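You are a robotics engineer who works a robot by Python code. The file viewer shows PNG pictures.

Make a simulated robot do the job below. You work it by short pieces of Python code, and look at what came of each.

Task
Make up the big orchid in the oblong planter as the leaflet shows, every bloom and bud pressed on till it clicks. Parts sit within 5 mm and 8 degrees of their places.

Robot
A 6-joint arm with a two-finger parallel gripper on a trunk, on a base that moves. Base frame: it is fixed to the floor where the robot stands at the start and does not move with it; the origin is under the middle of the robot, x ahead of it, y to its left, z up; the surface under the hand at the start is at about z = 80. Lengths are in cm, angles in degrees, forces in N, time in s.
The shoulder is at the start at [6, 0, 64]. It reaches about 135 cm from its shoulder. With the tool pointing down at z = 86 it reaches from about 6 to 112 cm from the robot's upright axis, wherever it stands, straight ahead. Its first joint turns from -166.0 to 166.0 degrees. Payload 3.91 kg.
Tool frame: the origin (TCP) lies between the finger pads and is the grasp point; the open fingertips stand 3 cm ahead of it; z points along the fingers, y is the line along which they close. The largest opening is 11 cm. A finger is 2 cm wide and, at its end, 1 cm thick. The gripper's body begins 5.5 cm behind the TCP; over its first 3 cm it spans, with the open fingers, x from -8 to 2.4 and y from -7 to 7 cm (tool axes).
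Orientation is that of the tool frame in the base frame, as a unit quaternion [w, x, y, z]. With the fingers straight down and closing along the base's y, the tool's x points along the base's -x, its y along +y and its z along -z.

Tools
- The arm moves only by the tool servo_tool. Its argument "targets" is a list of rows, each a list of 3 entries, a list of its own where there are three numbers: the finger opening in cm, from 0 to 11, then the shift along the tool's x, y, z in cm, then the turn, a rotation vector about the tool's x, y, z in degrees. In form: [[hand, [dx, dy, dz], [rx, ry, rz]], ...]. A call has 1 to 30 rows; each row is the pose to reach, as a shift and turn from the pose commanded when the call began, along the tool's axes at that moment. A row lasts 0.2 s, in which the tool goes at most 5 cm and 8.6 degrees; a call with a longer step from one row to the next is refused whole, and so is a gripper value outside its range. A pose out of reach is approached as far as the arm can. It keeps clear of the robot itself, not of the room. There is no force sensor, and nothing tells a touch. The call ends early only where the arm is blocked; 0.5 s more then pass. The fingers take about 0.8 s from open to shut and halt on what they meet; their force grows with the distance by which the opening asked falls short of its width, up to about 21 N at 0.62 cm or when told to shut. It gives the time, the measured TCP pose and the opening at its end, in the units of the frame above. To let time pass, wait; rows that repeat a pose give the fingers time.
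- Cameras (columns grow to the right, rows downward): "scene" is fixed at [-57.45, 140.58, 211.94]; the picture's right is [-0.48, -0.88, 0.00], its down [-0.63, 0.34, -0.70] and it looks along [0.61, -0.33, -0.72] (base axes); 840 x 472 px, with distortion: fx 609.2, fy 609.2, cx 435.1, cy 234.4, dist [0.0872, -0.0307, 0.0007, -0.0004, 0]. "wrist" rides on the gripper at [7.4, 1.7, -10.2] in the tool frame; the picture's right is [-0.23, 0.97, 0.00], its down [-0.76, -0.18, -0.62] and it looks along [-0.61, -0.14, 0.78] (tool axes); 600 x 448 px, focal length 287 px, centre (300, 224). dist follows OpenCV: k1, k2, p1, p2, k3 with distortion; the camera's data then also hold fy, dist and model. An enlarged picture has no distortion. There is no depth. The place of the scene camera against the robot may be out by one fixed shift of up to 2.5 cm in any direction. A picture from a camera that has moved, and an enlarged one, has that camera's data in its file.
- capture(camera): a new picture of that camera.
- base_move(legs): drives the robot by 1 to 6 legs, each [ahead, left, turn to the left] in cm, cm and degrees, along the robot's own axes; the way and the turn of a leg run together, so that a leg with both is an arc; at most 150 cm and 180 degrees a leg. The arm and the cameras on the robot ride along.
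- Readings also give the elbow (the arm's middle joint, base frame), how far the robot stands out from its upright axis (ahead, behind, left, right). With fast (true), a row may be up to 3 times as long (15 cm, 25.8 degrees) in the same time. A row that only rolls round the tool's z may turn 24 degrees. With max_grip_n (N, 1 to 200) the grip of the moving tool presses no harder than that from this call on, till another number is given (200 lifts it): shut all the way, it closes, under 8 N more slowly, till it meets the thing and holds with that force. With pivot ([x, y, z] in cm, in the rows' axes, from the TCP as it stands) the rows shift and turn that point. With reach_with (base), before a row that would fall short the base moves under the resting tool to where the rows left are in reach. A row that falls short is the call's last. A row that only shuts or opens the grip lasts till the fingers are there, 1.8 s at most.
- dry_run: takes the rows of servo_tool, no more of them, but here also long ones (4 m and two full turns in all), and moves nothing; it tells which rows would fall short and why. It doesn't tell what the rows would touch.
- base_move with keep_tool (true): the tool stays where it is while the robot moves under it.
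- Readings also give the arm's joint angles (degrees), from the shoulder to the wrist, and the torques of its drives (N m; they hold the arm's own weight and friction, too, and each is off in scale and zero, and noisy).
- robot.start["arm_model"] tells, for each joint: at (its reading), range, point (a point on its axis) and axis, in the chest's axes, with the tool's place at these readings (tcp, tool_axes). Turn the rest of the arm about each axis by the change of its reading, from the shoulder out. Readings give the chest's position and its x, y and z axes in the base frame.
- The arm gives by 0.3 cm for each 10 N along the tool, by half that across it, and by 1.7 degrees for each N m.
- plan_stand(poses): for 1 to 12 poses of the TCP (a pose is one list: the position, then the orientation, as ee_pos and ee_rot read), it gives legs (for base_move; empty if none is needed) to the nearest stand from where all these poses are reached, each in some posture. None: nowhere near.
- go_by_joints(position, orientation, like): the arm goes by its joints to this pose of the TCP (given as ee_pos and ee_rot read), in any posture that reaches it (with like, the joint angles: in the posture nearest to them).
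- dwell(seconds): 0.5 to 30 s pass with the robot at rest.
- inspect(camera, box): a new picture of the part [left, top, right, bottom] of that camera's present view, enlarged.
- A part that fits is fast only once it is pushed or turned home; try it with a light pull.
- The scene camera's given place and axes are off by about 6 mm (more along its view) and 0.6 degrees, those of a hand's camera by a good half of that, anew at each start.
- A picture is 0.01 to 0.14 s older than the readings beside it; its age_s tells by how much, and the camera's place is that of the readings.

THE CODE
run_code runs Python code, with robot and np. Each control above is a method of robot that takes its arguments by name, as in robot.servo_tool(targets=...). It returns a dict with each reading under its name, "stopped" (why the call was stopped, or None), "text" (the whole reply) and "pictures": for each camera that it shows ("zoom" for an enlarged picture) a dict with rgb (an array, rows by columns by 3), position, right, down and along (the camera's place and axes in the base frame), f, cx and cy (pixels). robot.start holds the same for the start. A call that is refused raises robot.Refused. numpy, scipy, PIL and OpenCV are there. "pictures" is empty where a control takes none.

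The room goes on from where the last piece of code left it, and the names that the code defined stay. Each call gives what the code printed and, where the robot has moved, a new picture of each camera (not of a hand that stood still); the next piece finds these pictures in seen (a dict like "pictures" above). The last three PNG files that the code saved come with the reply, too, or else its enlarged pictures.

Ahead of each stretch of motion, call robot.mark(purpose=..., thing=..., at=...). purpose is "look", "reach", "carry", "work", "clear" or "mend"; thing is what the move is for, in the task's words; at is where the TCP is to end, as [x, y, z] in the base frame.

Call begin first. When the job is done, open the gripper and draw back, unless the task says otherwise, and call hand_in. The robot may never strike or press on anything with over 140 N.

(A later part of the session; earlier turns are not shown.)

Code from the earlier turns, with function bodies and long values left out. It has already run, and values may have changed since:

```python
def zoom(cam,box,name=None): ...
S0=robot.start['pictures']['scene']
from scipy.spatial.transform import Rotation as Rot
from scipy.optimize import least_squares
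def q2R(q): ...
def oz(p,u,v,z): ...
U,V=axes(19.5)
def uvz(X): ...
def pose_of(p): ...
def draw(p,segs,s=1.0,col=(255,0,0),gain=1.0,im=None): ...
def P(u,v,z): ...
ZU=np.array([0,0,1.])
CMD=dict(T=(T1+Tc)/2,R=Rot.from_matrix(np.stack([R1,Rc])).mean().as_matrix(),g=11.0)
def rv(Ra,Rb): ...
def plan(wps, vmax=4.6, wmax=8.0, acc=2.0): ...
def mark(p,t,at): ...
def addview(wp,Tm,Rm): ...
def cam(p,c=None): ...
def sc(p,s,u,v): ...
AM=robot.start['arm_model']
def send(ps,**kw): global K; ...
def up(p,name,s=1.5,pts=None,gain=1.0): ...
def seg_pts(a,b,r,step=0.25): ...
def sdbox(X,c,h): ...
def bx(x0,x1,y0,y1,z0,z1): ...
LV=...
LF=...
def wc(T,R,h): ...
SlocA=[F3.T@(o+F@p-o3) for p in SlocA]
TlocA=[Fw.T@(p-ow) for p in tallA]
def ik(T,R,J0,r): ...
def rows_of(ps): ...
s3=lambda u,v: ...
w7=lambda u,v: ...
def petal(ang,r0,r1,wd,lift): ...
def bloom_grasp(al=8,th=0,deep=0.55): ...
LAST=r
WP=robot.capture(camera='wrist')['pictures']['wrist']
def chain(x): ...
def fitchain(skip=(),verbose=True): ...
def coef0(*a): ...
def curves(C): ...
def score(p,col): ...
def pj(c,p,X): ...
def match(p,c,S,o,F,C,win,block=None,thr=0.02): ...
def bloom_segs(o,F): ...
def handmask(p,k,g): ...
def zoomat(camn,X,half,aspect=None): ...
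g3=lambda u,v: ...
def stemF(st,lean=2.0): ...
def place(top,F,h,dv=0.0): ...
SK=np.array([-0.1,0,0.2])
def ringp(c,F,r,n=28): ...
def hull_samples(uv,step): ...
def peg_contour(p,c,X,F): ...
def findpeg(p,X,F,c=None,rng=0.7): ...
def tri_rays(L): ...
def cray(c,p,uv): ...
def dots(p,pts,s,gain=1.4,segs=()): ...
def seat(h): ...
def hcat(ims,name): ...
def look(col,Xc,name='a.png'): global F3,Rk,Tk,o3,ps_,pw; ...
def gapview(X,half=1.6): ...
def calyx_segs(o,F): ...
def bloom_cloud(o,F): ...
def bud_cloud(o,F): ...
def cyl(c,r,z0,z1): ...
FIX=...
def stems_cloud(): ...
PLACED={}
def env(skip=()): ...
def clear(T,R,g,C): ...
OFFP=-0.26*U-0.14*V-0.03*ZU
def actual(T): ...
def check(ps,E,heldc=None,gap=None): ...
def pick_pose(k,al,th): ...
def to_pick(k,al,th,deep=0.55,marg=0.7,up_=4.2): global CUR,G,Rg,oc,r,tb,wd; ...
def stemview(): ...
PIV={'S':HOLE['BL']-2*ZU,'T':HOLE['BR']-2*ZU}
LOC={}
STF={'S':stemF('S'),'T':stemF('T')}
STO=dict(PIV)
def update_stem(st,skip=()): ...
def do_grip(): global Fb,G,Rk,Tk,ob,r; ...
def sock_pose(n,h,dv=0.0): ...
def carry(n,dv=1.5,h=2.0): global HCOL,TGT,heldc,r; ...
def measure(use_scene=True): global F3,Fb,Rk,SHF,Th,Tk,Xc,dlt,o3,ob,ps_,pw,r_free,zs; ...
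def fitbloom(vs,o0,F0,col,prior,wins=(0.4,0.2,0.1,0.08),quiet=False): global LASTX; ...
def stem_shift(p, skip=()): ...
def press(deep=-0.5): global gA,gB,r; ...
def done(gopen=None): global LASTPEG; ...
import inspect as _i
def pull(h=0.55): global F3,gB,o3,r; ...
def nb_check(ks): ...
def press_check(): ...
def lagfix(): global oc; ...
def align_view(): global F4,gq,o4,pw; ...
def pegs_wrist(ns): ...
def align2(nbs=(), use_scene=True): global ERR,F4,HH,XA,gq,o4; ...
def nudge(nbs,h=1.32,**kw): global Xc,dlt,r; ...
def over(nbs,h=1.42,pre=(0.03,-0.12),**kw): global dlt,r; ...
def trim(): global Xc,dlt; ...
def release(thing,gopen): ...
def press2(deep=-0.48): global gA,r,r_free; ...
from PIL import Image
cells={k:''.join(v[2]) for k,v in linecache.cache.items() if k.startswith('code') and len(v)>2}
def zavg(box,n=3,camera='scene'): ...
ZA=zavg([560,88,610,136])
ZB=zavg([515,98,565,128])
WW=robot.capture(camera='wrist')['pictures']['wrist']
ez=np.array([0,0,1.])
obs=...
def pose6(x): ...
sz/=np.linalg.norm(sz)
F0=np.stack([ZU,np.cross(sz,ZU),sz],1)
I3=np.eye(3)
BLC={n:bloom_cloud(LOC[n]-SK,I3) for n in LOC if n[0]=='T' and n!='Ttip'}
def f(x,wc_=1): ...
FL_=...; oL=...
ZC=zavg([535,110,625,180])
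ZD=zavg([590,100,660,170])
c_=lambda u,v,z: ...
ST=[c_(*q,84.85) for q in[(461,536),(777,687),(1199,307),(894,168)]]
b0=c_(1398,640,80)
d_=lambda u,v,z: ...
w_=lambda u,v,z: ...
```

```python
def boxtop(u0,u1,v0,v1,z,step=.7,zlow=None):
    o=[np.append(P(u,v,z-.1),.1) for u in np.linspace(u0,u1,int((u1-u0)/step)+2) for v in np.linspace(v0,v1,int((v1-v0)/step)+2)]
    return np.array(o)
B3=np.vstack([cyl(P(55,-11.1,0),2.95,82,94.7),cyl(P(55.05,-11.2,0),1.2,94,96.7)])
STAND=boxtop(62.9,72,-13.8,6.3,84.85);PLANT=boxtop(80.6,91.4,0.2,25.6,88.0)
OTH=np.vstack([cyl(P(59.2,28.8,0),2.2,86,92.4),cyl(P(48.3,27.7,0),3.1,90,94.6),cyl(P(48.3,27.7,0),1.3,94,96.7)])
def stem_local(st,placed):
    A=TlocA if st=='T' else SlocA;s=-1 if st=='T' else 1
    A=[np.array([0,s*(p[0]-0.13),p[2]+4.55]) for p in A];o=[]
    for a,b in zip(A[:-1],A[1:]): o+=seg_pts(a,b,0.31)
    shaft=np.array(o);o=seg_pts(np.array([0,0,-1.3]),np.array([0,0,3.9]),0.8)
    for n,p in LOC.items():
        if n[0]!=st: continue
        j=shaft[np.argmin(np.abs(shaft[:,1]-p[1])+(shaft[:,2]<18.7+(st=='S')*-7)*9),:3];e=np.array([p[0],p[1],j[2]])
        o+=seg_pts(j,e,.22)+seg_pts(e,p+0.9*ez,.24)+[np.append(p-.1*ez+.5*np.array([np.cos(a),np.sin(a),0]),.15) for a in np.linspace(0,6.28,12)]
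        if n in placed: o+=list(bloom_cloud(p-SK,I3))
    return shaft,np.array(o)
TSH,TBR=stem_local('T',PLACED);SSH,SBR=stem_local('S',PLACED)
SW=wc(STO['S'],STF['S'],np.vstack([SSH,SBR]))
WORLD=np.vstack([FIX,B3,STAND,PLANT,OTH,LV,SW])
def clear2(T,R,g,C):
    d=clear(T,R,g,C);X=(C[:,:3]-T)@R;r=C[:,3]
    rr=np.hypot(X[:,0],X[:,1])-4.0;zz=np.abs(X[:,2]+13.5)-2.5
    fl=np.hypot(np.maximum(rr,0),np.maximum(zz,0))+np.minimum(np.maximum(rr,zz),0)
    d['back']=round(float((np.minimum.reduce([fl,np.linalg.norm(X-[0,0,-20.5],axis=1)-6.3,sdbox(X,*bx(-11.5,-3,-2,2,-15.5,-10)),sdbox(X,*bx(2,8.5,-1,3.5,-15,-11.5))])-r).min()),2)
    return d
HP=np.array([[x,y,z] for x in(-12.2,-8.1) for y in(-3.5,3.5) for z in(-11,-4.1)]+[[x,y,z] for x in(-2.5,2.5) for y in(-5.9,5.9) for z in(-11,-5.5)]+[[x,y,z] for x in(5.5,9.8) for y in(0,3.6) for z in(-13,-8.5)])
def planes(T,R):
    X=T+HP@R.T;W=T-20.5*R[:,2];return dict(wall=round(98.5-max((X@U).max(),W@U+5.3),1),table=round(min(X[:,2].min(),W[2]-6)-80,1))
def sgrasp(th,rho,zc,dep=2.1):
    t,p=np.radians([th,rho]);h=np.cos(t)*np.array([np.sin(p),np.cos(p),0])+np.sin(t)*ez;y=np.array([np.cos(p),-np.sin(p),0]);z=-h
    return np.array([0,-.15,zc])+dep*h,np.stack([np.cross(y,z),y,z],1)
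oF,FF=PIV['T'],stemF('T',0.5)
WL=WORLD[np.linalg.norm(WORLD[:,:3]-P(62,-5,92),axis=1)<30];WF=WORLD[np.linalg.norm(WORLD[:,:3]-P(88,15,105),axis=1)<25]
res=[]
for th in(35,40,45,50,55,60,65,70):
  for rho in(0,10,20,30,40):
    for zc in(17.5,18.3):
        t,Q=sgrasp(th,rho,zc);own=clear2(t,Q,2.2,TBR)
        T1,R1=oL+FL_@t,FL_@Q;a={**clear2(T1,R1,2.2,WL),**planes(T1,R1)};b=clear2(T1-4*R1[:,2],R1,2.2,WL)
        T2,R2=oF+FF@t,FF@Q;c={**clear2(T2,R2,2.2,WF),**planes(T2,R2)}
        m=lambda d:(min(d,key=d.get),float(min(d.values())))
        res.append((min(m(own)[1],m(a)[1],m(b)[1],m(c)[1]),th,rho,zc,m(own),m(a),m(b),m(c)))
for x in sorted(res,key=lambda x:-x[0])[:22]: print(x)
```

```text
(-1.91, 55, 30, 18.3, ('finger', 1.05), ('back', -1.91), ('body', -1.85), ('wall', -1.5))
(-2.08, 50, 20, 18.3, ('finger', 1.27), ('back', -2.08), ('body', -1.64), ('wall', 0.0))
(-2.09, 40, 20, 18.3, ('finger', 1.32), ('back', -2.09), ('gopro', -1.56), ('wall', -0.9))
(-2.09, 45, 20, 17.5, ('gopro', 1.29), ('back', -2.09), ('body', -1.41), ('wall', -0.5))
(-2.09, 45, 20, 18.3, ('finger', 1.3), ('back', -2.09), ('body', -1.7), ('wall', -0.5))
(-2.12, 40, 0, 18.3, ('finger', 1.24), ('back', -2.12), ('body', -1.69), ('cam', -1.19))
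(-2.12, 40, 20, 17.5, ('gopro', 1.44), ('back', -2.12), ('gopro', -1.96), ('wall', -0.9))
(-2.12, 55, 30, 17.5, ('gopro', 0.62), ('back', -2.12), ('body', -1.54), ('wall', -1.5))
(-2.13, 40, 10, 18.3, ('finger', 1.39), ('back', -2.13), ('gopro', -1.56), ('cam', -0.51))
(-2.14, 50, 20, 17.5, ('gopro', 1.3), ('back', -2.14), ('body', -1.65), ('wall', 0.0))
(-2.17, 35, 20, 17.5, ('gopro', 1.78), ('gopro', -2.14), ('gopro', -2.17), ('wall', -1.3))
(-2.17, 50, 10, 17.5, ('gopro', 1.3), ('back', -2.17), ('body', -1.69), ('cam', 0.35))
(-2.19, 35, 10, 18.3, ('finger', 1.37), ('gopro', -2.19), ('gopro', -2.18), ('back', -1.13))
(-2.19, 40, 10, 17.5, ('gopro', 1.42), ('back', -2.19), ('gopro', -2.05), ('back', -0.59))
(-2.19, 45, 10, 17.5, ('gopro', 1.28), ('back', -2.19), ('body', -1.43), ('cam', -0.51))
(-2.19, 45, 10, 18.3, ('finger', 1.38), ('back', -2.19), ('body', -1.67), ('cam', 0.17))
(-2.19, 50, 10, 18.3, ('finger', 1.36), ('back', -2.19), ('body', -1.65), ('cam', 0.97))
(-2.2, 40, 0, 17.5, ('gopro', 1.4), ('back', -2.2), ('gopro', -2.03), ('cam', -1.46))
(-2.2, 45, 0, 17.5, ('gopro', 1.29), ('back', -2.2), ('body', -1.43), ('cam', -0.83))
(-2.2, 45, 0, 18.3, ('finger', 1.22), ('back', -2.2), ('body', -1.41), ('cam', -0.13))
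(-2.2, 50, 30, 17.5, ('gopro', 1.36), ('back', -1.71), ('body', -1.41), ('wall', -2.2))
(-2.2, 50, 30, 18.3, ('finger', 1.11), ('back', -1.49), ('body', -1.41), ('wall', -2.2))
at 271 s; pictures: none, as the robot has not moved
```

```python
def sgrasp(th,rho,zc,dep=2.0,flip=False):
    t,p=np.radians([th,rho]);h=np.cos(t)*np.array([np.sin(p),np.cos(p),0])+np.sin(t)*ez;y=np.array([np.cos(p),-np.sin(p),0])*(-1 if flip else 1);z=-h
    return np.array([0,-.03,zc])+dep*h,np.stack([np.cross(y,z),y,z],1)
Vs=ST[0]-ST[3]+ST[1]-ST[2];Vs/=np.linalg.norm(Vs);Us=np.cross(Vs,ZU);print('stand axes',uvz(Us))
SHOLE=[P(67.45,-1.33,84.85),P(67.55,-6.33,84.85)]
def stand_pose(i,yaw,h=-4.0):
    F=Rot.from_euler('z',yaw,degrees=True).as_matrix()@np.stack([Us,Vs,ZU],1);return SHOLE[i]+(h+2.03)*ZU,F
def elbow_wrist(J,r):
    C=np.array(r['chest axes']).T;c=np.array(r['chest position']);Rm=np.eye(3);t=np.zeros(3);o={}
    for i in range(7):
        if i==2: continue
        p=Rm@np.array(AM['point'][i])+t;a=Rm@np.array(AM['axis'][i]);o[i]=c+C@p
        Q=Rot.from_rotvec(a/np.linalg.norm(a)*np.radians(J[i]-AM['at'][i])).as_matrix();Rm=Q@Rm;t=Q@(t-p)+p
    return o
def armclear(J,C):
    o=elbow_wrist(J,LAST);a,b=o[4],o[5];d=b-a;s=np.clip((C[:,:3]-a)@d/(d@d),0,1)
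    return round(float((np.linalg.norm(C[:,:3]-a-s[:,None]*d,axis=1)-C[:,3]).min()-5.5),1)
WL=WORLD[np.linalg.norm(WORLD[:,:3]-P(66,0,92),axis=1)<38][::2]
m=lambda d:(min(d,key=d.get),float(min(d.values())))
res=[]
for flip in(True,False):
 for th in(10,20,30,40):
  for rho in(20,30,40,50,63):
    for zc in(9,11,13,15,17.5):
        t,Q=sgrasp(th,rho,zc,flip=flip);own=clear2(t,Q,2.6,TBR);o2=clear2(t,Q,2.6,TSH);o2.pop('finger');own={k:min(v,o2.get(k,9)) for k,v in own.items()}
        if m(own)[1]<1: continue
        T1,R1=oL+FL_@t,FL_@Q;a={**clear2(T1,R1,2.6,WL),**planes(T1,R1)};b=clear2(T1-4*R1[:,2],R1,2.6,WL)
        if min(m(a)[1],m(b)[1])<1: continue
        for i in(0,1):
          for yaw in(0,90,180):
            o,F=stand_pose(i,yaw);T2,R2=o+F@t,F@Q;c={**clear2(T2,R2,2.6,WL),**planes(T2,R2)};c2=clear2(T2-4*R2[:,2],R2,2.6,WL)
            res.append((min(m(own)[1],m(a)[1],m(b)[1],m(c)[1],m(c2)[1]),flip,th,rho,zc,i,yaw,m(own),m(a),m(c),round(np.linalg.norm(rv(R1,R2)))))
res.sort(key=lambda x:-x[0])
for y in(0,90,180):
    for x in [x for x in res if x[6]==y][:12]: print(x)
```

```text
stand axes [ 1.    0.02 -0.  ]
(1.72, True, 20, 50, 17.5, 1, 0, ('finger', 1.72), ('cam', 1.82), ('gopro', 1.99), 85)
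(1.4, True, 20, 63, 17.5, 1, 0, ('finger', 1.61), ('cam', 2.99), ('gopro', 1.4), 85)
(1.12, True, 30, 63, 15, 1, 0, ('finger', 3.7), ('cam', 1.42), ('gopro', 1.12), 85)
(0.9, True, 20, 40, 17.5, 1, 0, ('finger', 1.8), ('cam', 1.09), ('gopro', 2.1), 85)
(0.9, False, 20, 63, 13, 0, 0, ('gopro', 1.92), ('gopro', 1.66), ('back', 1.19), 85)
(0.84, True, 20, 63, 17.5, 0, 0, ('finger', 1.61), ('cam', 2.99), ('gopro', 0.84), 85)
(0.65, False, 10, 63, 15, 0, 0, ('gopro', 3.92), ('gopro', 1.11), ('back', 0.65), 85)
(0.42, True, 10, 20, 17.5, 0, 0, ('finger', 1.88), ('cam', 2.52), ('gopro', 0.62), 85)
(0.42, True, 20, 20, 15, 1, 0, ('finger', 4.3), ('cam', 1.38), ('gopro', 0.42), 85)
(0.4, True, 20, 20, 15, 0, 0, ('finger', 4.3), ('cam', 1.38), ('gopro', 0.4), 85)
(0.37, True, 10, 20, 17.5, 1, 0, ('finger', 1.88), ('cam', 2.52), ('gopro', 1.49), 85)
(0.27, True, 30, 40, 13, 1, 0, ('body', 5.06), ('cam', 1.02), ('gopro', 0.27), 85)
(3.61, True, 20, 63, 15, 0, 90, ('finger', 3.96), ('finger', 3.62), ('gopro', 3.61), 112)
(3.49, True, 20, 63, 15, 1, 90, ('finger', 3.96), ('finger', 3.62), ('gopro', 3.49), 112)
(3.07, True, 20, 50, 15, 0, 90, ('finger', 4.07), ('cam', 3.07), ('gopro', 3.52), 112)
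(3.07, True, 20, 50, 15, 1, 90, ('finger', 4.07), ('cam', 3.07), ('gopro', 3.55), 112)
(3.02, True, 30, 20, 9, 0, 90, ('finger', 3.17), ('gopro', 3.02), ('gopro', 3.12), 112)
(2.95, False, 10, 20, 9, 0, 90, ('gopro', 2.95), ('finger', 3.24), ('table', 4.1), 112)
(2.94, True, 40, 63, 9, 0, 90, ('finger', 3.11), ('cam', 3.34), ('gopro', 2.94), 112)
(2.94, False, 10, 30, 9, 0, 90, ('gopro', 2.94), ('finger', 3.22), ('table', 4.1), 112)
(2.92, False, 10, 40, 9, 0, 90, ('gopro', 2.92), ('finger', 3.24), ('table', 4.1), 112)
(2.83, False, 10, 63, 13, 1, 90, ('gopro', 3.57), ('gopro', 2.83), ('cam', 3.7), 112)
(2.81, False, 10, 50, 11, 1, 90, ('gopro', 3.26), ('finger', 2.95), ('cam', 2.81), 112)
(2.77, False, 10, 40, 9, 1, 90, ('gopro', 2.92), ('finger', 3.24), ('body', 2.77), 112)
(2.06, True, 10, 20, 15, 1, 180, ('finger', 4.27), ('gopro', 2.06), ('gopro', 2.08), 174)
(1.88, True, 10, 20, 17.5, 0, 180, ('finger', 1.88), ('cam', 2.52), ('gopro', 2.16), 174)
(1.88, True, 10, 20, 17.5, 1, 180, ('finger', 1.88), ('cam', 2.52), ('gopro', 3.87), 174)
(1.81, True, 10, 20, 15, 0, 180, ('finger', 4.27), ('gopro', 2.06), ('body', 1.81), 174)
(1.79, True, 20, 30, 15, 1, 180, ('finger', 4.22), ('cam', 1.79), ('gopro', 2.22), 174)
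(1.78, True, 10, 30, 17.5, 1, 180, ('finger', 1.78), ('finger', 2.89), ('gopro', 2.22), 174)
(1.6, True, 10, 30, 15, 1, 180, ('finger', 4.21), ('finger', 2.67), ('body', 1.6), 174)
(1.55, True, 30, 20, 11, 1, 180, ('body', 5.03), ('cam', 1.55), ('body', 1.85), 174)
(1.54, True, 20, 20, 13, 0, 180, ('body', 6.01), ('finger', 2.23), ('gopro', 1.54), 174)
(1.54, True, 20, 20, 13, 1, 180, ('body', 6.01), ('finger', 2.23), ('gopro', 1.54), 174)
(1.51, True, 20, 30, 13, 1, 180, ('body', 6.0), ('finger', 2.36), ('gopro', 1.51), 174)
(1.51, False, 10, 20, 13, 1, 180, ('gopro', 2.88), ('gopro', 2.03), ('body', 1.51), 174)
at 271 s; pictures: none, as the robot has not moved
```

```python
def slerp_path(T0,R0,T1,R1,n=14):
    w=np.radians(rv(R0,R1));return [(T0+(T1-T0)*s,R0@Rot.from_rotvec(w*s).as_matrix(),0) for s in np.linspace(0,1,n+1)[1:]]
def ikp(ps,J):
    o=[]
    for T_,R,g in ps: J,e=ik(T_,R,J,LAST);o.append((J,e))
    return o
SCP=cam(S0)[0]
def sight(X,T,R,J):
    C=np.array(seg_pts(X+(SCP-X)/np.linalg.norm(SCP-X)*1.5,X+(SCP-X)/np.linalg.norm(SCP-X)*50,0,0.5));return min(min(clear2(T,R,.6,C).values()),armclear(J,C))
out=[]
for flip,ths in((True,(25,30,35,40,45)),(False,(5,10,15))):
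 for th in ths:
  for rho in(10,20,30,40,50):
    for zc in(7.5,9,10.5,12):
        t,Q=sgrasp(th,rho,zc,flip=flip);own=clear2(t,Q,2.6,TBR);o2=clear2(t,Q,2.6,TSH);o2.pop('finger');own={k:min(v,o2.get(k,9)) for k,v in own.items()}
        if m(own)[1]<1.2: continue
        T1,R1=oL+FL_@t,FL_@Q;a={**clear2(T1,R1,2.6,WL),**planes(T1,R1)};b=clear2(T1-4*R1[:,2],R1,2.6,WL)
        if min(m(a)[1],m(b)[1])<1.5: continue
        o,F=stand_pose(0,90);T2,R2=o+F@t,F@Q;c={**clear2(T2,R2,2.6,WL),**planes(T2,R2)}
        if m(c)[1]<1.5: continue
        J1=ikp(slerp_path(CMD['T'],CMD['R'],T1,R1,5),LAST['joint angles'])[-1][0];pp=ikp(slerp_path(T1+8*ZU,R1,T2+5*ZU,R2,10)+[(T2,R2,0)],J1)
        Js=np.array([j for j,e in pp])
        print(flip,th,rho,zc,m(own),m(a),m(c),'Jpick',J1[4:].round(0),'Jend',Js[-1,3:].round(0),'minJ6',Js[:,5].min().round(0),'sight',sight(SHOLE[0],T2+5*ZU,R2,Js[-2]),'arm',armclear(J1,WL),armclear(Js[-1],WL))
```

```text
.5) Jpick [ -28.   46. -217.] Jend [ 144. -165.   34. -192.] minJ6 27.0 sight 0.77 arm 11.4 8.8
False 5 30 9 ('finger', 3.48) ('finger', 3.2) ('table', 3.0) Jpick [ -28.   46. -219.] Jend [ 142. -164.   32. -193.] minJ6 25.0 sight 1.75 arm 12.9 8.9
False 5 30 10.5 ('gopro', 3.91) ('finger', 2.56) ('table', 4.5) Jpick [ -27.   45. -220.] Jend [ 141. -163.   30. -194.] minJ6 24.0 sight 2.73 arm 14.3 9.2
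False 5 30 12 ('gopro', 4.18) ('finger', 2.5) ('cam', 5.23) Jpick [ -26.   45. -222.] Jend [ 140. -162.   28. -195.] minJ6 22.0 sight 3.71 arm 15.1 9.5
False 5 40 7.5 ('finger', 2.09) ('finger', 2.86) ('table', 1.5) Jpick [ -17.   54. -226.] Jend [ 143. -140.   40. -210.] minJ6 35.0 sight -0.44 arm 12.2 5.6
False 5 40 9 ('finger', 3.48) ('finger', 3.24) ('table', 3.0) Jpick [ -17.   54. -227.] Jend [ 142. -138.   39. -213.] minJ6 34.0 sight 0.24 arm 13.6 5.8
False 5 40 10.5 ('gopro', 3.9) ('finger', 2.76) ('cam', 3.96) Jpick [ -16.   53. -229.] Jend [ 140. -137.   37. -215.] minJ6 33.0 sight 1.27 arm 15.0 6.1
False 5 40 12 ('gopro', 4.17) ('finger', 2.76) ('cam', 4.62) Jpick [ -16.   53. -230.] Jend [ 139. -135.   36. -217.] minJ6 31.0 sight 1.97 arm 16.1 6.5
False 5 50 7.5 ('finger', 2.09) ('finger', 2.81) ('table', 1.5) Jpick [  -9.   63. -232.] Jend [ 141. -123.   49. -221.] minJ6 46.0 sight -0.39 arm 13.3 3.0
False 5 50 9 ('finger', 3.48) ('finger', 3.4) ('table', 3.0) Jpick [  -8.   62. -233.] Jend [ 140. -122.   48. -223.] minJ6 45.0 sight -0.25 arm 14.6 3.3
False 5 50 10.5 ('gopro', 3.88) ('finger', 3.07) ('cam', 3.59) Jpick [  -8.   62. -234.] Jend [ 139. -120.   47. -226.] minJ6 44.0 sight -0.45 arm 16.0 3.7
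False 5 50 12 ('gopro', 4.15) ('finger', 3.08) ('back', 3.84) Jpick [  -8.   62. -236.] Jend [ 138. -118.   46. -228.] minJ6 44.0 sight -0.4 arm 17.0 4.2
False 10 10 7.5 ('finger', 2.06) ('finger', 2.76) ('table', 2.6) Jpick [ -61.   30. -189.] Jend [ 141. -226.   34. -143.] minJ6 16.0 sight 3.64 arm 11.3 7.8
False 10 10 9 ('gopro', 2.96) ('finger', 3.31) ('body', 2.74) Jpick [ -61.   29. -191.] Jend [ 140. -229.   32. -141.] minJ6 14.0 sight 4.42 arm 12.1 7.8
False 10 10 10.5 ('gopro', 2.91) ('finger', 2.59) ('body', 2.74) Jpick [ -60.   28. -193.] Jend [ 139. -231.   31. -138.] minJ6 13.0 sight 5.37 arm 13.0 8.1
False 10 10 12 ('gopro', 2.43) ('finger', 2.12) ('body', 2.75) Jpick [ -59.   27. -194.] Jend [ 138. -234.   30. -135.] minJ6 11.0 sight 6.4 arm 13.1 8.4
False 10 20 7.5 ('finger', 2.06) ('finger', 2.83) ('table', 2.6) Jpick [ -39.   34. -209.] Jend [ 142. -198.   26. -165.] minJ6 16.0 sight 2.25 arm 12.5 10.5
False 10 20 9 ('gopro', 2.95) ('finger', 3.24) ('table', 4.1) Jpick [ -38.   34. -211.] Jend [ 141. -200.   24. -164.] minJ6 14.0 sight 3.3 arm 13.3 10.6
False 10 20 10.5 ('gopro', 3.21) ('finger', 2.51) ('body', 4.44) Jpick [ -37.   33. -213.] Jend [ 140. -201.   23. -162.] minJ6 13.0 sight 4.41 arm 14.1 10.7
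False 10 20 12 ('gopro', 2.85) ('finger', 2.2) ('body', 4.44) Jpick [ -36.   32. -215.] Jend [ 139. -203.   21. -160.] minJ6 11.0 sight 5.54 arm 14.5 11.1
False 10 30 7.5 ('finger', 2.06) ('finger', 2.86) ('table', 2.6) Jpick [ -23.   41. -223.] Jend [ 142. -161.   26. -195.] minJ6 20.0 sight 1.32 arm 13.3 9.0
False 10 30 9 ('gopro', 2.94) ('finger', 3.22) ('table', 4.1) Jpick [ -22.   41. -224.] Jend [ 141. -160.   25. -197.] minJ6 19.0 sight 2.35 arm 14.3 9.3
False 10 30 10.5 ('gopro', 3.2) ('finger', 2.54) ('cam', 5.5) Jpick [ -21.   41. -226.] Jend [ 140. -158.   23. -199.] minJ6 17.0 sight 3.39 arm 15.2 9.7
False 10 30 12 ('gopro', 3.23) ('finger', 2.43) ('body', 5.87) Jpick [ -20.   40. -228.] Jend [ 139. -156.   21. -201.] minJ6 15.0 sight 4.2 arm 15.0 10.1
False 10 40 7.5 ('finger', 2.05) ('finger', 2.79) ('table', 2.6) Jpick [ -12.   50. -231.] Jend [ 141. -133.   34. -217.] minJ6 30.0 sight 0.07 arm 13.9 6.0
False 10 40 9 ('gopro', 2.92) ('finger', 3.24) ('table', 4.1) Jpick [ -11.   50. -232.] Jend [ 140. -131.   33. -220.] minJ6 29.0 sight 0.97 arm 15.3 6.3
False 10 40 10.5 ('gopro', 3.19) ('finger', 2.72) ('cam', 4.91) Jpick [ -11.   50. -234.] Jend [ 139. -129.   31. -223.] minJ6 28.0 sight 2.15 arm 16.1 6.7
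False 10 40 12 ('gopro', 3.57) ('finger', 2.72) ('cam', 5.74) Jpick [ -10.   50. -235.] Jend [ 138. -126.   30. -226.] minJ6 27.0 sight 2.05 arm 15.6 7.3
False 10 50 7.5 ('finger', 2.05) ('finger', 2.74) ('table', 2.6) Jpick [  -4.   59. -236.] Jend [ 139. -116.   44. -227.] minJ6 42.0 sight -0.43 arm 15.0 3.5
False 10 50 9 ('gopro', 2.91) ('finger', 3.39) ('back', 3.88) Jpick [  -3.   59. -237.] Jend [ 138. -114.   43. -230.] minJ6 41.0 sight -0.52 arm 16.3 4.0
False 10 50 10.5 ('gopro', 3.17) ('finger', 3.02) ('back', 4.18) Jpick [  -3.   59. -238.] Jend [ 137. -113.   43. -233.] minJ6 41.0 sight -0.37 arm 16.8 4.5
False 10 50 12 ('gopro', 3.6) ('finger', 3.03) ('back', 4.68) Jpick [  -3.   59. -240.] Jend [ 136. -111.   42. -235.] minJ6 40.0 sight 0.01 arm 15.9 5.2
False 15 10 7.5 ('gopro', 1.74) ('finger', 2.71) ('body', 2.74) Jpick [ -58.   23. -193.] Jend [ 139. -236.   28. -134.] minJ6 8.0 sight 4.0 arm 12.0 7.6
False 15 10 9 ('gopro', 2.13) ('finger', 3.23) ('body', 2.74) Jpick [ -57.   23. -195.] Jend [ 138. -239.   27. -131.] minJ6 7.0 sight 4.86 arm 12.7 7.9
False 15 10 10.5 ('gopro', 2.03) ('finger', 2.63) ('body', 2.74) Jpick [ -56.   22. -198.] Jend [ 137. -242.   26. -127.] minJ6 6.0 sight 5.85 arm 12.8 8.3
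False 15 10 12 ('gopro', 1.38) ('finger', 2.1) ('body', 2.8) Jpick [ -54.   21. -200.] Jend [ 136. -246.   25. -123.] minJ6 4.0 sight 6.9 arm 12.5 8.9
False 15 20 7.5 ('gopro', 1.73) ('finger', 2.77) ('table', 3.6) Jpick [ -32.   29. -216.] Jend [ 140. -204.   19. -159.] minJ6 9.0 sight 2.72 arm 13.2 10.3
False 15 20 9 ('gopro', 2.12) ('finger', 3.3) ('body', 4.44) Jpick [ -31.   28. -218.] Jend [ 139. -207.   17. -157.] minJ6 7.0 sight 3.8 arm 14.1 10.5
False 15 20 10.5 ('gopro', 2.33) ('finger', 2.52) ('body', 4.44) Jpick [ -29.   28. -221.] Jend [ 138. -210.   16. -154.] minJ6 6.0 sight 4.93 arm 13.9 10.9
False 15 20 12 ('gopro', 1.79) ('finger', 2.15) ('body', 4.44) Jpick [ -27.   27. -224.] Jend [ 137. -213.   14. -150.] minJ6 5.0 sight 6.1 arm 12.9 11.4
False 15 30 7.5 ('gopro', 1.72) ('finger', 2.81) ('table', 3.6) Jpick [ -16.   37. -229.] Jend [ 140. -155.   19. -201.] minJ6 14.0 sight 1.91 arm 14.2 9.5
False 15 30 9 ('gopro', 2.11) ('finger', 3.25) ('table', 5.1) Jpick [ -15.   37. -231.] Jend [ 139. -153.   18. -204.] minJ6 12.0 sight 3.0 arm 15.1 9.9
False 15 30 10.5 ('gopro', 2.5) ('finger', 2.53) ('body', 5.84) Jpick [ -14.   37. -233.] Jend [ 138. -150.   16. -207.] minJ6 11.0 sight 4.1 arm 14.4 10.4
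False 15 30 12 ('gopro', 2.16) ('gopro', 2.26) ('body', 5.89) Jpick [ -12.   37. -236.] Jend [ 137. -146.   14. -211.] minJ6 10.0 sight 4.53 arm 13.5 11.0
False 15 40 7.5 ('gopro', 1.71) ('finger', 2.74) ('table', 3.6) Jpick [  -6.   46. -236.] Jend [ 139. -124.   28. -226.] minJ6 25.0 sight 0.71 arm 15.2 6.7
False 15 40 9 ('gopro', 2.1) ('finger', 3.25) ('table', 5.1) Jpick [  -5.   46. -238.] Jend [ 138. -121.   27. -230.] minJ6 25.0 sight 1.89 arm 16.0 7.1
False 15 40 10.5 ('gopro', 2.49) ('finger', 2.69) ('cam', 5.91) Jpick [  -4.   47. -240.] Jend [ 137. -118.   26. -233.] minJ6 24.0 sight 2.4 arm 15.0 7.7
False 15 40 12 ('gopro', 2.47) ('gopro', 2.4) ('cam', 6.85) Jpick [  -3.   47. -242.] Jend [ 136. -114.   26. -237.] minJ6 24.0 sight 2.27 arm 14.0 8.3
False 15 50 7.5 ('gopro', 1.69) ('finger', 2.68) ('table', 3.6) Jpick [   2.   56. -240.] Jend [ 138. -108.   40. -235.] minJ6 38.0 sight -0.59 arm 16.2 4.4
False 15 50 9 ('gopro', 2.08) ('finger', 3.38) ('back', 4.68) Jpick [   2.   56. -242.] Jend [ 137. -106.   39. -238.] minJ6 38.0 sight -0.32 arm 16.2 5.0
False 15 50 10.5 ('gopro', 2.47) ('finger', 2.98) ('back', 5.21) Jpick [   3.   56. -243.] Jend [ 135. -104.   39. -241.] minJ6 38.0 sight 0.17 arm 15.4 5.7
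False 15 50 12 ('gopro', 2.74) ('gopro', 2.76) ('back', 5.9) Jpick [   3.   57. -245.] Jend [ 134. -101.   38. -244.] minJ6 38.0 sight 0.02 arm 14.5 6.5
at 271 s; pictures: none, as the robot has not moved
```

```python
for flip,ths in((True,(10,20,30,40,45)),):
 for th in ths:
  for rho in(20,30,40,50):
    for zc in(9,11,13,15):
        t,Q=sgrasp(th,rho,zc,flip=flip);own=clear2(t,Q,2.6,TBR);o2=clear2(t,Q,2.6,TSH);o2.pop('finger');own={k:min(v,o2.get(k,9)) for k,v in own.items()}
        if m(own)[1]<1.2: continue
        T1,R1=oL+FL_@t,FL_@Q;a={**clear2(T1,R1,2.6,WL),**planes(T1,R1)};b=clear2(T1-4*R1[:,2],R1,2.6,WL)
        if min(m(a)[1],m(b)[1])<1.3: continue
        o,F=stand_pose(0,90);T2,R2=o+F@t,F@Q;c={**clear2(T2,R2,2.6,WL),**planes(T2,R2)}
        if m(c)[1]<1.3: continue
        J1=ikp(slerp_path(CMD['T'],CMD['R'],T1,R1,5),LAST['joint angles'])[-1][0];pp=ikp(slerp_path(T1+8*ZU,R1,T2+5*ZU,R2,10)+[(T2,R2,0)],J1)
        Js=np.array([j for j,e in pp])
        print(th,rho,zc,*m(own),*m(a),*m(c),J1[4:].round(0),Js[-1,3:].round(0),'minJ6',Js[:,5].min().round(0),'sight',sight(SHOLE[0],T2+5*ZU,R2,Js[-2]),armclear(Js[-1],WL))
```

```text
10 20 15 finger 4.27 gopro 2.06 gopro 2.65 [-33.  31. -40.] [ 136. -208.   17.   25.] minJ6 8.0 sight 3.38 12.1
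10 30 15 finger 4.21 finger 2.67 gopro 2.23 [-18.  40. -52.] [ 136. -152.   17.  -26.] minJ6 12.0 sight 1.88 11.3
10 40 15 finger 4.16 finger 2.96 gopro 2.08 [ -9.  49. -59.] [ 135. -120.   28.  -52.] minJ6 25.0 sight 0.51 8.6
10 50 15 finger 4.12 finger 3.34 gopro 2.08 [ -2.  59. -63.] [ 134. -106.   41.  -61.] minJ6 39.0 sight -0.57 6.9
20 20 9 finger 3.28 gopro 1.62 gopro 1.76 [-21.  24. -49.] [ 137.  -41.  -11. -142.] minJ6 -11.0 sight 3.49 10.6
20 20 11 finger 5.19 gopro 2.27 gopro 2.32 [-17.  23. -54.] [ 136.  129.    9. -312.] minJ6 3.0 sight 3.65 11.3
20 20 13 body 6.01 finger 2.23 gopro 3.33 [-14.  23. -58.] [ 134.  115.    8. -298.] minJ6 4.0 sight 4.21 12.3
20 20 15 finger 4.3 cam 1.38 gopro 4.69 [-10.  23. -63.] [ 132.   98.    7. -281.] minJ6 6.0 sight 4.73 13.3
20 30 11 finger 5.19 finger 2.4 gopro 1.54 [ -4.  33. -63.] [ 136. -128.   10.  -49.] minJ6 8.0 sight 2.26 11.6
20 30 13 body 6.0 finger 2.36 gopro 2.63 [ -2.  34. -67.] [ 134. -114.    8.  -63.] minJ6 8.0 sight 2.62 12.6
20 30 15 finger 4.22 cam 1.79 gopro 4.22 [  0.  34. -70.] [132. -98.   8. -79.] minJ6 8.0 sight 2.99 13.7
20 40 13 body 5.99 finger 2.64 gopro 1.99 [  5.  44. -70.] [133. -96.  22. -75.] minJ6 22.0 sight 0.89 10.2
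20 40 15 finger 4.15 cam 2.35 gopro 3.82 [  6.  45. -72.] [131. -90.  22. -82.] minJ6 22.0 sight 1.27 11.5
20 50 13 finger 5.95 finger 3.01 gopro 1.55 [ 10.  55. -71.] [132. -90.  36. -75.] minJ6 36.0 sight -0.68 8.7
20 50 15 finger 4.07 cam 3.07 gopro 3.52 [ 10.  55. -73.] [130. -86.  36. -80.] minJ6 36.0 sight -0.05 9.9
30 20 9 finger 3.17 gopro 3.02 gopro 3.12 [ 14.  18. -85.] [ 133.   50.    8. -233.] minJ6 8.0 sight 4.27 11.1
30 20 11 body 5.03 cam 1.55 gopro 4.13 [ 18.  19. -90.] [ 131.   39.   10. -223.] minJ6 10.0 sight 4.64 12.2
30 30 9 finger 3.17 finger 3.37 gopro 2.16 [ 17.  29. -83.] [ 133.  -51.    9. -126.] minJ6 9.0 sight 2.6 12.9
30 30 11 body 5.03 cam 1.85 gopro 3.26 [ 19.  30. -87.] [ 131.  -41.   10. -136.] minJ6 10.0 sight 3.08 14.0
30 40 9 finger 3.17 finger 3.34 gopro 1.41 [ 20.  40. -81.] [132. -71.  21. -99.] minJ6 21.0 sight 0.91 10.9
30 40 11 body 5.02 cam 2.3 gopro 2.49 [ 21.  41. -84.] [ 131.  -65.   22. -105.] minJ6 22.0 sight 1.24 12.0
30 50 11 body 5.0 finger 2.81 gopro 2.14 [ 23.  51. -81.] [129. -70.  34. -93.] minJ6 34.0 sight -0.47 10.7
30 50 13 body 5.04 cam 1.91 gopro 3.64 [ 23.  52. -83.] [128. -67.  35. -97.] minJ6 35.0 sight -0.26 11.9
40 40 9 finger 3.11 cam 2.98 gopro 3.22 [ 39.  40. -99.] [ 128.  -40.   26. -129.] minJ6 26.0 sight 1.43 13.9
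40 50 9 finger 3.11 cam 3.09 gopro 2.97 [ 37.  49. -92.] [ 127.  -51.   35. -111.] minJ6 35.0 sight -0.36 12.7
at 271 s; pictures: none, as the robot has not moved
```

```python
tS,QS=sgrasp(40,41,9.0,dep=1.6,flip=True)
GS,RS=oL+FL_@tS,FL_@QS
TALL=np.vstack([TSH,TBR]);LY=wc(oL,FL_,TALL)
def check2(ps,E,held=None,gap=None,J=None,prev=None,verbose=False):
    prev=prev or (CMD['T'],CMD['R'],CMD['g']);J=LAST['joint angles'] if J is None else J;mm={};Js=[]
    from scipy.spatial import cKDTree
    tr=cKDTree(E[:,:3])
    for i,q in enumerate(ps):
        mid=((prev[0]+q[0])/2,prev[1]@Rot.from_rotvec(np.radians(rv(prev[1],q[1]))/2).as_matrix(),q[2]);prev=q;row={}
        for T,R,g in(mid,q):
            T=actual(T);En=E[np.linalg.norm(E[:,:3]-T,axis=1)<34];c={**(clear2(T,R,gap or g,En) if len(En) else {}),**planes(T,R)}
            if held is not None:
                h=wc(T,R,held);d,j=tr.query(h[:,:3],k=4);dd=(d-E[j,3]-h[:,3:]).min(1);c['held']=round(float(dd.min()),2);c['hwall']=round(98.5-float((h[:,:3]@U).max()),1);c['htable']=round(float(h[:,2].min()-80),1);wh=uvz(h[dd.argmin(),:3])
            for k,v in c.items(): row[k]=min(row.get(k,99),float(v))
        J,e=ik(q[0],q[1],J,LAST);Js.append(J);row['arm']=armclear(J,E)
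        if verbose: print(i,uvz(q[0]),J[3:].round(0),{k:v for k,v in row.items() if v<3},wh if held is not None and row['held']<3 else '')
        for k,v in row.items():
            if k not in mm or v<mm[k][0]: mm[k]=(v,i)
    print('clear',mm,'rows',len(ps),'max joint step',np.abs(np.diff(np.array(Js),axis=0)).max(0).round(0) if len(Js)>1 else '');return min(v[0] for v in mm.values()),np.array(Js)
W2=np.vstack([WORLD[::2],LY])
PRE=GS-4.2*RS[:,2]
psA=plan([dict(T=GS-13*RS[:,2]+2*ZU,R=RS,g=3.0,b=4),dict(T=PRE,v=3)],wmax=7.5)
mA,JA=check2(psA,W2,verbose=True);print(uvz(GS),robot.dry_run(targets=rows_of(psA))['text'])
heldS=np.c_[(TALL[:,:3]-tS)@QS,TALL[:,3]][::2]
oS_,FS_=stand_pose(0,90,1.2);HS,RHS=oS_+FS_@tS,FS_@QS
def rmid(R0,R1,s): return R0@Rot.from_rotvec(np.radians(rv(R0,R1))*s).as_matrix()
c0=dict(CMD);CMD.update(T=GS,R=RS,g=0)
psB=plan([dict(T=GS+3*ZU+0.6*FL_[:,2],v=1.6,b=1),dict(T=GS+8*ZU-1.5*U+1*V,R=rmid(RS,RHS,.12),b=3),dict(T=P(69,0.5,103.5),R=rmid(RS,RHS,.6),b=3),dict(T=HS+2.5*ZU,R=RHS,b=1),dict(T=HS,v=1.5)],wmax=7.0)
check2(psB,WORLD[::2],heldS,0.6,J=JA[-1],verbose=True);CMD.update(c0)
```

```text
0 [ 76.76  10.36 116.53] [ 75.   6. 101. -99.] {} 
1 [ 75.88   9.09 115.28] [ 79.   8.  97. -98.] {} 
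2 [ 74.62   7.27 113.49] [ 84.  11.  91. -96.] {} 
3 [ 73.35   5.43 111.68] [ 89.  14.  84. -94.] {} 
4 [ 72.07   3.59 109.86] [ 94.  17.  78. -93.] {} 
5 [ 70.8    1.75 108.05] [ 98.  20.  72. -93.] {} 
6 [ 6.9530e+01 -9.0000e-02  1.0623e+02] [103.  24.  67. -93.] {} 
7 [ 68.27  -1.93 104.39] [107.  28.  61. -93.] {} 
8 [ 67.79  -3.36 101.97] [111.  33.  55. -94.] {} 
9 [68.74 -3.69 99.32] [113.  35.  51. -95.] {} 
10 [70.27 -3.43 96.9 ] [114.  36.  48. -96.] {'cam': 2.66} 
11 [71.73 -3.18 94.62] [115.  37.  46. -97.] {'finger': 2.54, 'cam': 1.6} 
12 [72.37 -3.07 93.61] [116.  37.  44. -97.] {'finger': 1.74, 'cam': 1.31, 'back': 2.85} 
clear {'finger': (1.74, 12), 'body': (6.81, 12), 'gopro': (10.09, 12), 'cam': (1.31, 12), 'back': (2.85, 12), 'wall': (15.7, 0), 'table': (13.6, 12), 'arm': (8.6, 12)} rows 13 max joint step [3. 3. 0. 5. 4. 6. 2.]
[75.03 -2.61 90.38] every row is in reach
0 [74.85 -2.74 91.49] [115.  38.  42. -98.] {'cam': 2.69, 'held': 0.06, 'htable': 0.5} [83.88  3.35 89.31]
1 [74.61 -2.89 93.02] [114.  37.  43. -97.] {'cam': 2.53, 'held': 0.96, 'htable': 1.8} [83.62  3.22 90.81]
2 [74.31 -2.65 94.59] [113.  34.  44. -96.] {'cam': 2.84, 'held': 1.63} [83.11  3.63 92.04]
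3 [73.86 -2.09 96.61] [112.  29.  46. -96.] {'held': 2.95} [82.22  4.49 93.37]
4 [73.32 -1.65 98.03] [111.  24.  47. -98.] {'held': 2.53} [81.12  5.17 93.97]
5 [72.76 -1.31 99.04] [ 110.   20.   48. -100.] {'held': 2.17} [79.98  5.64 94.15]
6 [72.19 -1.   99.85] [ 110.   15.   48. -102.] {'held': 2.01} [78.81  5.95 94.14]
7 [ 71.62  -0.73 100.53] [ 110.   11.   48. -105.] {'held': 2.01} [77.63  6.11 94.03]
8 [ 71.05  -0.46 101.18] [ 110.    7.   48. -107.] {'held': 2.2} [76.44  6.14 93.9 ]
9 [ 70.49  -0.21 101.78] [ 110.    3.   48. -110.] {'held': 2.63} [75.26  6.05 93.77]
10 [ 6.9960e+01 -2.0000e-02  1.0223e+02] [ 110.   -1.   48. -113.] {} 
11 [6.9460e+01 1.0000e-01 1.0251e+02] [ 111.   -5.   47. -116.] {} 
12 [ 68.98   0.16 102.63] [ 112.   -9.   46. -119.] {} 
13 [ 68.54   0.16 102.59] [ 113.  -12.   45. -122.] {} 
14 [6.8120e+01 1.0000e-01 1.0239e+02] [ 114.  -16.   43. -125.] {} 
15 [ 6.7740e+01 -4.0000e-02  1.0202e+02] [ 116.  -20.   41. -128.] {} 
16 [ 67.37  -0.19 101.58] [ 117.  -24.   39. -131.] {} 
17 [ 67.    -0.35 101.13] [ 119.  -28.   36. -133.] {} 
18 [ 66.75  -0.46 100.67] [ 120.  -31.   35. -135.] {} 
19 [ 66.62  -0.51 100.28] [ 121.  -32.   33. -136.] {} 
20 [66.54 -0.54 99.2 ] [ 122.  -34.   32. -135.] {'held': 2.21} [67.19 -1.47 87.85]
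21 [66.54 -0.54 98.11] [ 123.  -35.   31. -134.] {'held': 1.12} [67.19 -1.47 86.75]
clear {'finger': (4.13, 0), 'body': (6.81, 0), 'gopro': (6.81, 0), 'cam': (2.53, 1), 'back': (3.0, 0), 'wall': (18.1, 0), 'table': (11.0, 0), 'held': (0.06, 0), 'hwall': (11.2, 17), 'htable': (0.5, 0), 'arm': (7.8, 0)} rows 22 max joint step [1. 1. 0. 2. 5. 2. 3.]
at 271 s; pictures: scene, wrist
```

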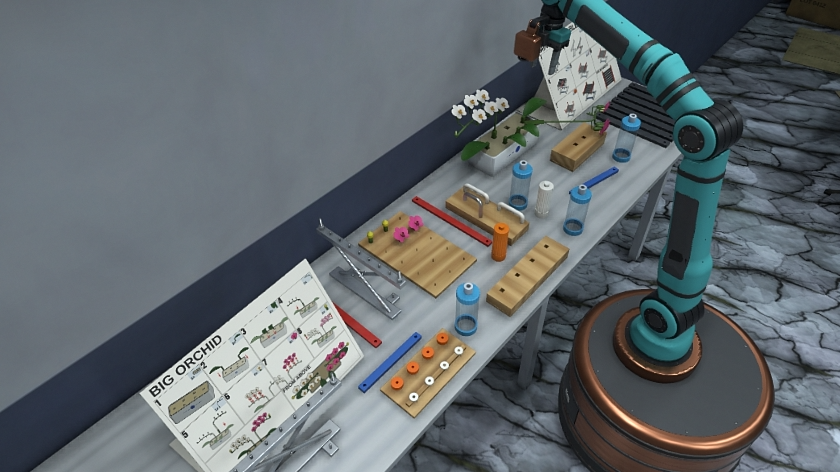

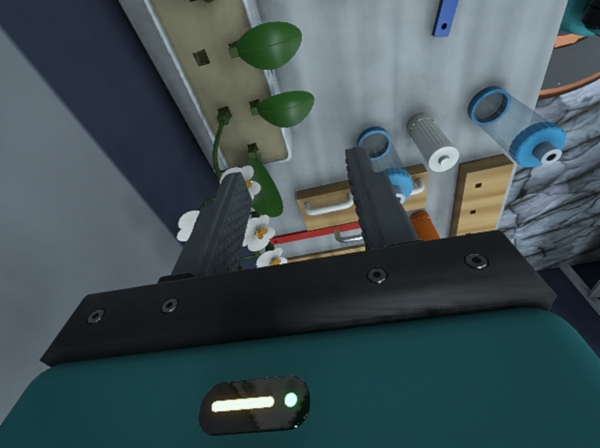

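```python
def lsegs(o,F,placed=('Tb1','Tb2','Tb3','Tf3')):
    A=[np.array([0,-(p[0]-0.13),p[2]+4.55]) for p in TlocA];s=[(o+F@a,o+F@b) for a,b in zip(A[:-1],A[1:])]
    w=0.58
    for a,b in[(w,w),(w,-w),(-w,-w),(-w,w)]: s+=[(o+F@[a,b,-1.55],o+F@[a,b,4.55]),(o+F@[a,b,4.55],o+F@[b,-a,4.55]),(o+F@[a,b,-1.55],o+F@[a*.62,b*.62,-2.03])]
    for n in LOC:
        if n[0]=='T': s+=[(o+F@LOC[n],o+F@(LOC[n]+1.12*ez))]+(bloom_segs(o+F@(LOC[n]-SK),F)[:200] if n in placed else [])
    return s
p=zoom('scene',[505,85,625,153]);Image.fromarray(draw(p,lsegs(oL,FL_),2.0,gain=1.3)).save('a.png')
PRE=GS-4.2*RS[:,2]-2.0*FL_[:,2]
psA=plan([dict(T=PRE-8*RS[:,2]+3*ZU+1.5*V,R=RS,g=3.0,b=4),dict(T=PRE,v=2.5)],wmax=7.5)
mA,JA=check2(psA,W2);print(robot.dry_run(targets=rows_of(psA))['text'])
r_=robot.capture(camera='wrist');Tc,Rc=pose_of(r_['pictures']['wrist']);print('now - CMD',uvz(Tc-CMD['T']),rv(CMD['R'],Rc).round(2))
```

```text
clear {'finger': (1.74, 13), 'body': (6.77, 13), 'gopro': (9.04, 13), 'cam': (2.66, 13), 'back': (4.31, 13), 'wall': (15.7, 0), 'table': (13.4, 13), 'arm': (9.4, 13)} rows 14 max joint step [3. 2. 0. 5. 4. 6. 2.]
every row is in reach
now - CMD [-0.36 -0.12  0.31] [1.39 0.13 0.09]
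at 271 s; pictures: scene, wrist, a.png
```

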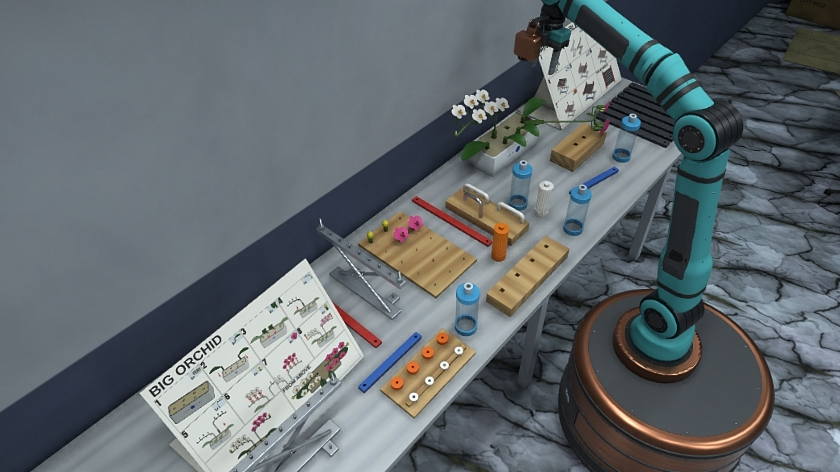

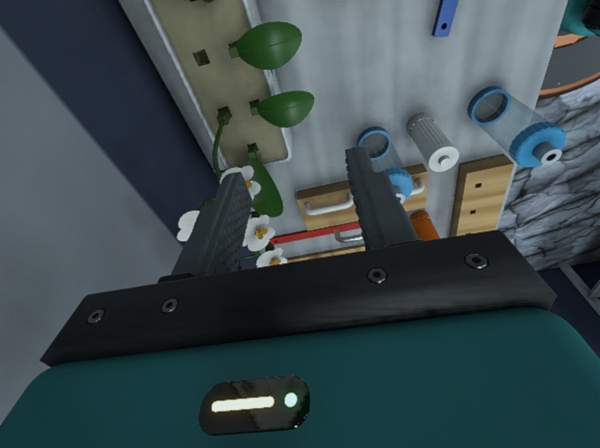

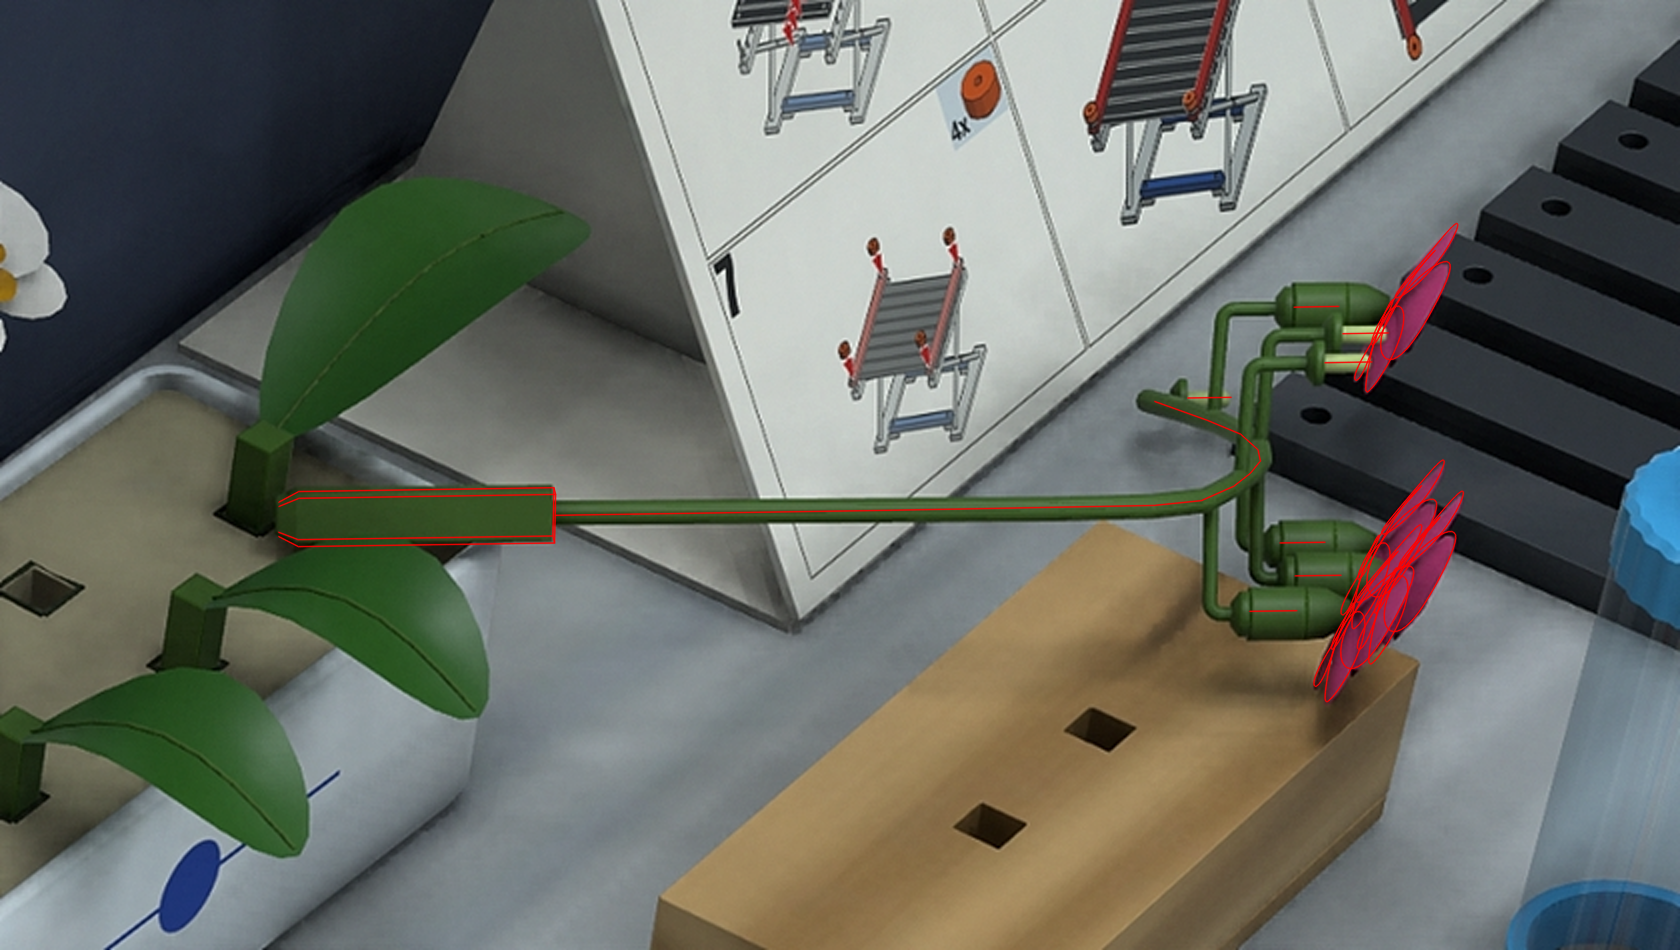

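```python
CMD.update(T=Tc-OFFP,R=Rc,g=4.7)
psA=plan([dict(T=PRE-8*RS[:,2]+3*ZU+1.5*V,R=RS,g=3.0,b=4),dict(T=PRE,v=2.5)],wmax=7.5)
mA,JA=check2(psA,W2);assert mA>1.5
mark('mend','tall stem',GS)
r=send(psA)
pw=WP;Image.fromarray(draw(pw,lsegs(oL,FL_,()),2.0,gain=1.4)).save('a.png')
p=zoom('scene',[505,60,645,160]);Image.fromarray(draw(p,lsegs(oL,FL_,()),1.6,gain=1.3)).save('b.png')
```

```text
clear {'finger': (1.74, 13), 'body': (6.77, 13), 'gopro': (9.04, 13), 'cam': (2.66, 13), 'back': (4.31, 13), 'wall': (16.0, 0), 'table': (13.4, 13), 'arm': (9.4, 13)} rows 14 max joint step [3. 2. 0. 5. 4. 6. 2.]
t 274.7 rows 14 cmd [73.98 -1.9  93.42] ee-cmd [-0.15 -0.15 -0.24] [-0.16  0.04 -0.08] cam-cmd [-0.12 -0.26 -0.19] [-0.32 -0.08 -0.08] gap 3.03 
  J [30.1, -5.1, 0.0, 115.0, 36.7, 43.6, -96.2] tq [0.81, -22.03, -0.92, -21.89, 0.71, -0.54, -0.06]
at 275 s; pictures: scene, wrist, a.png, b.png
```

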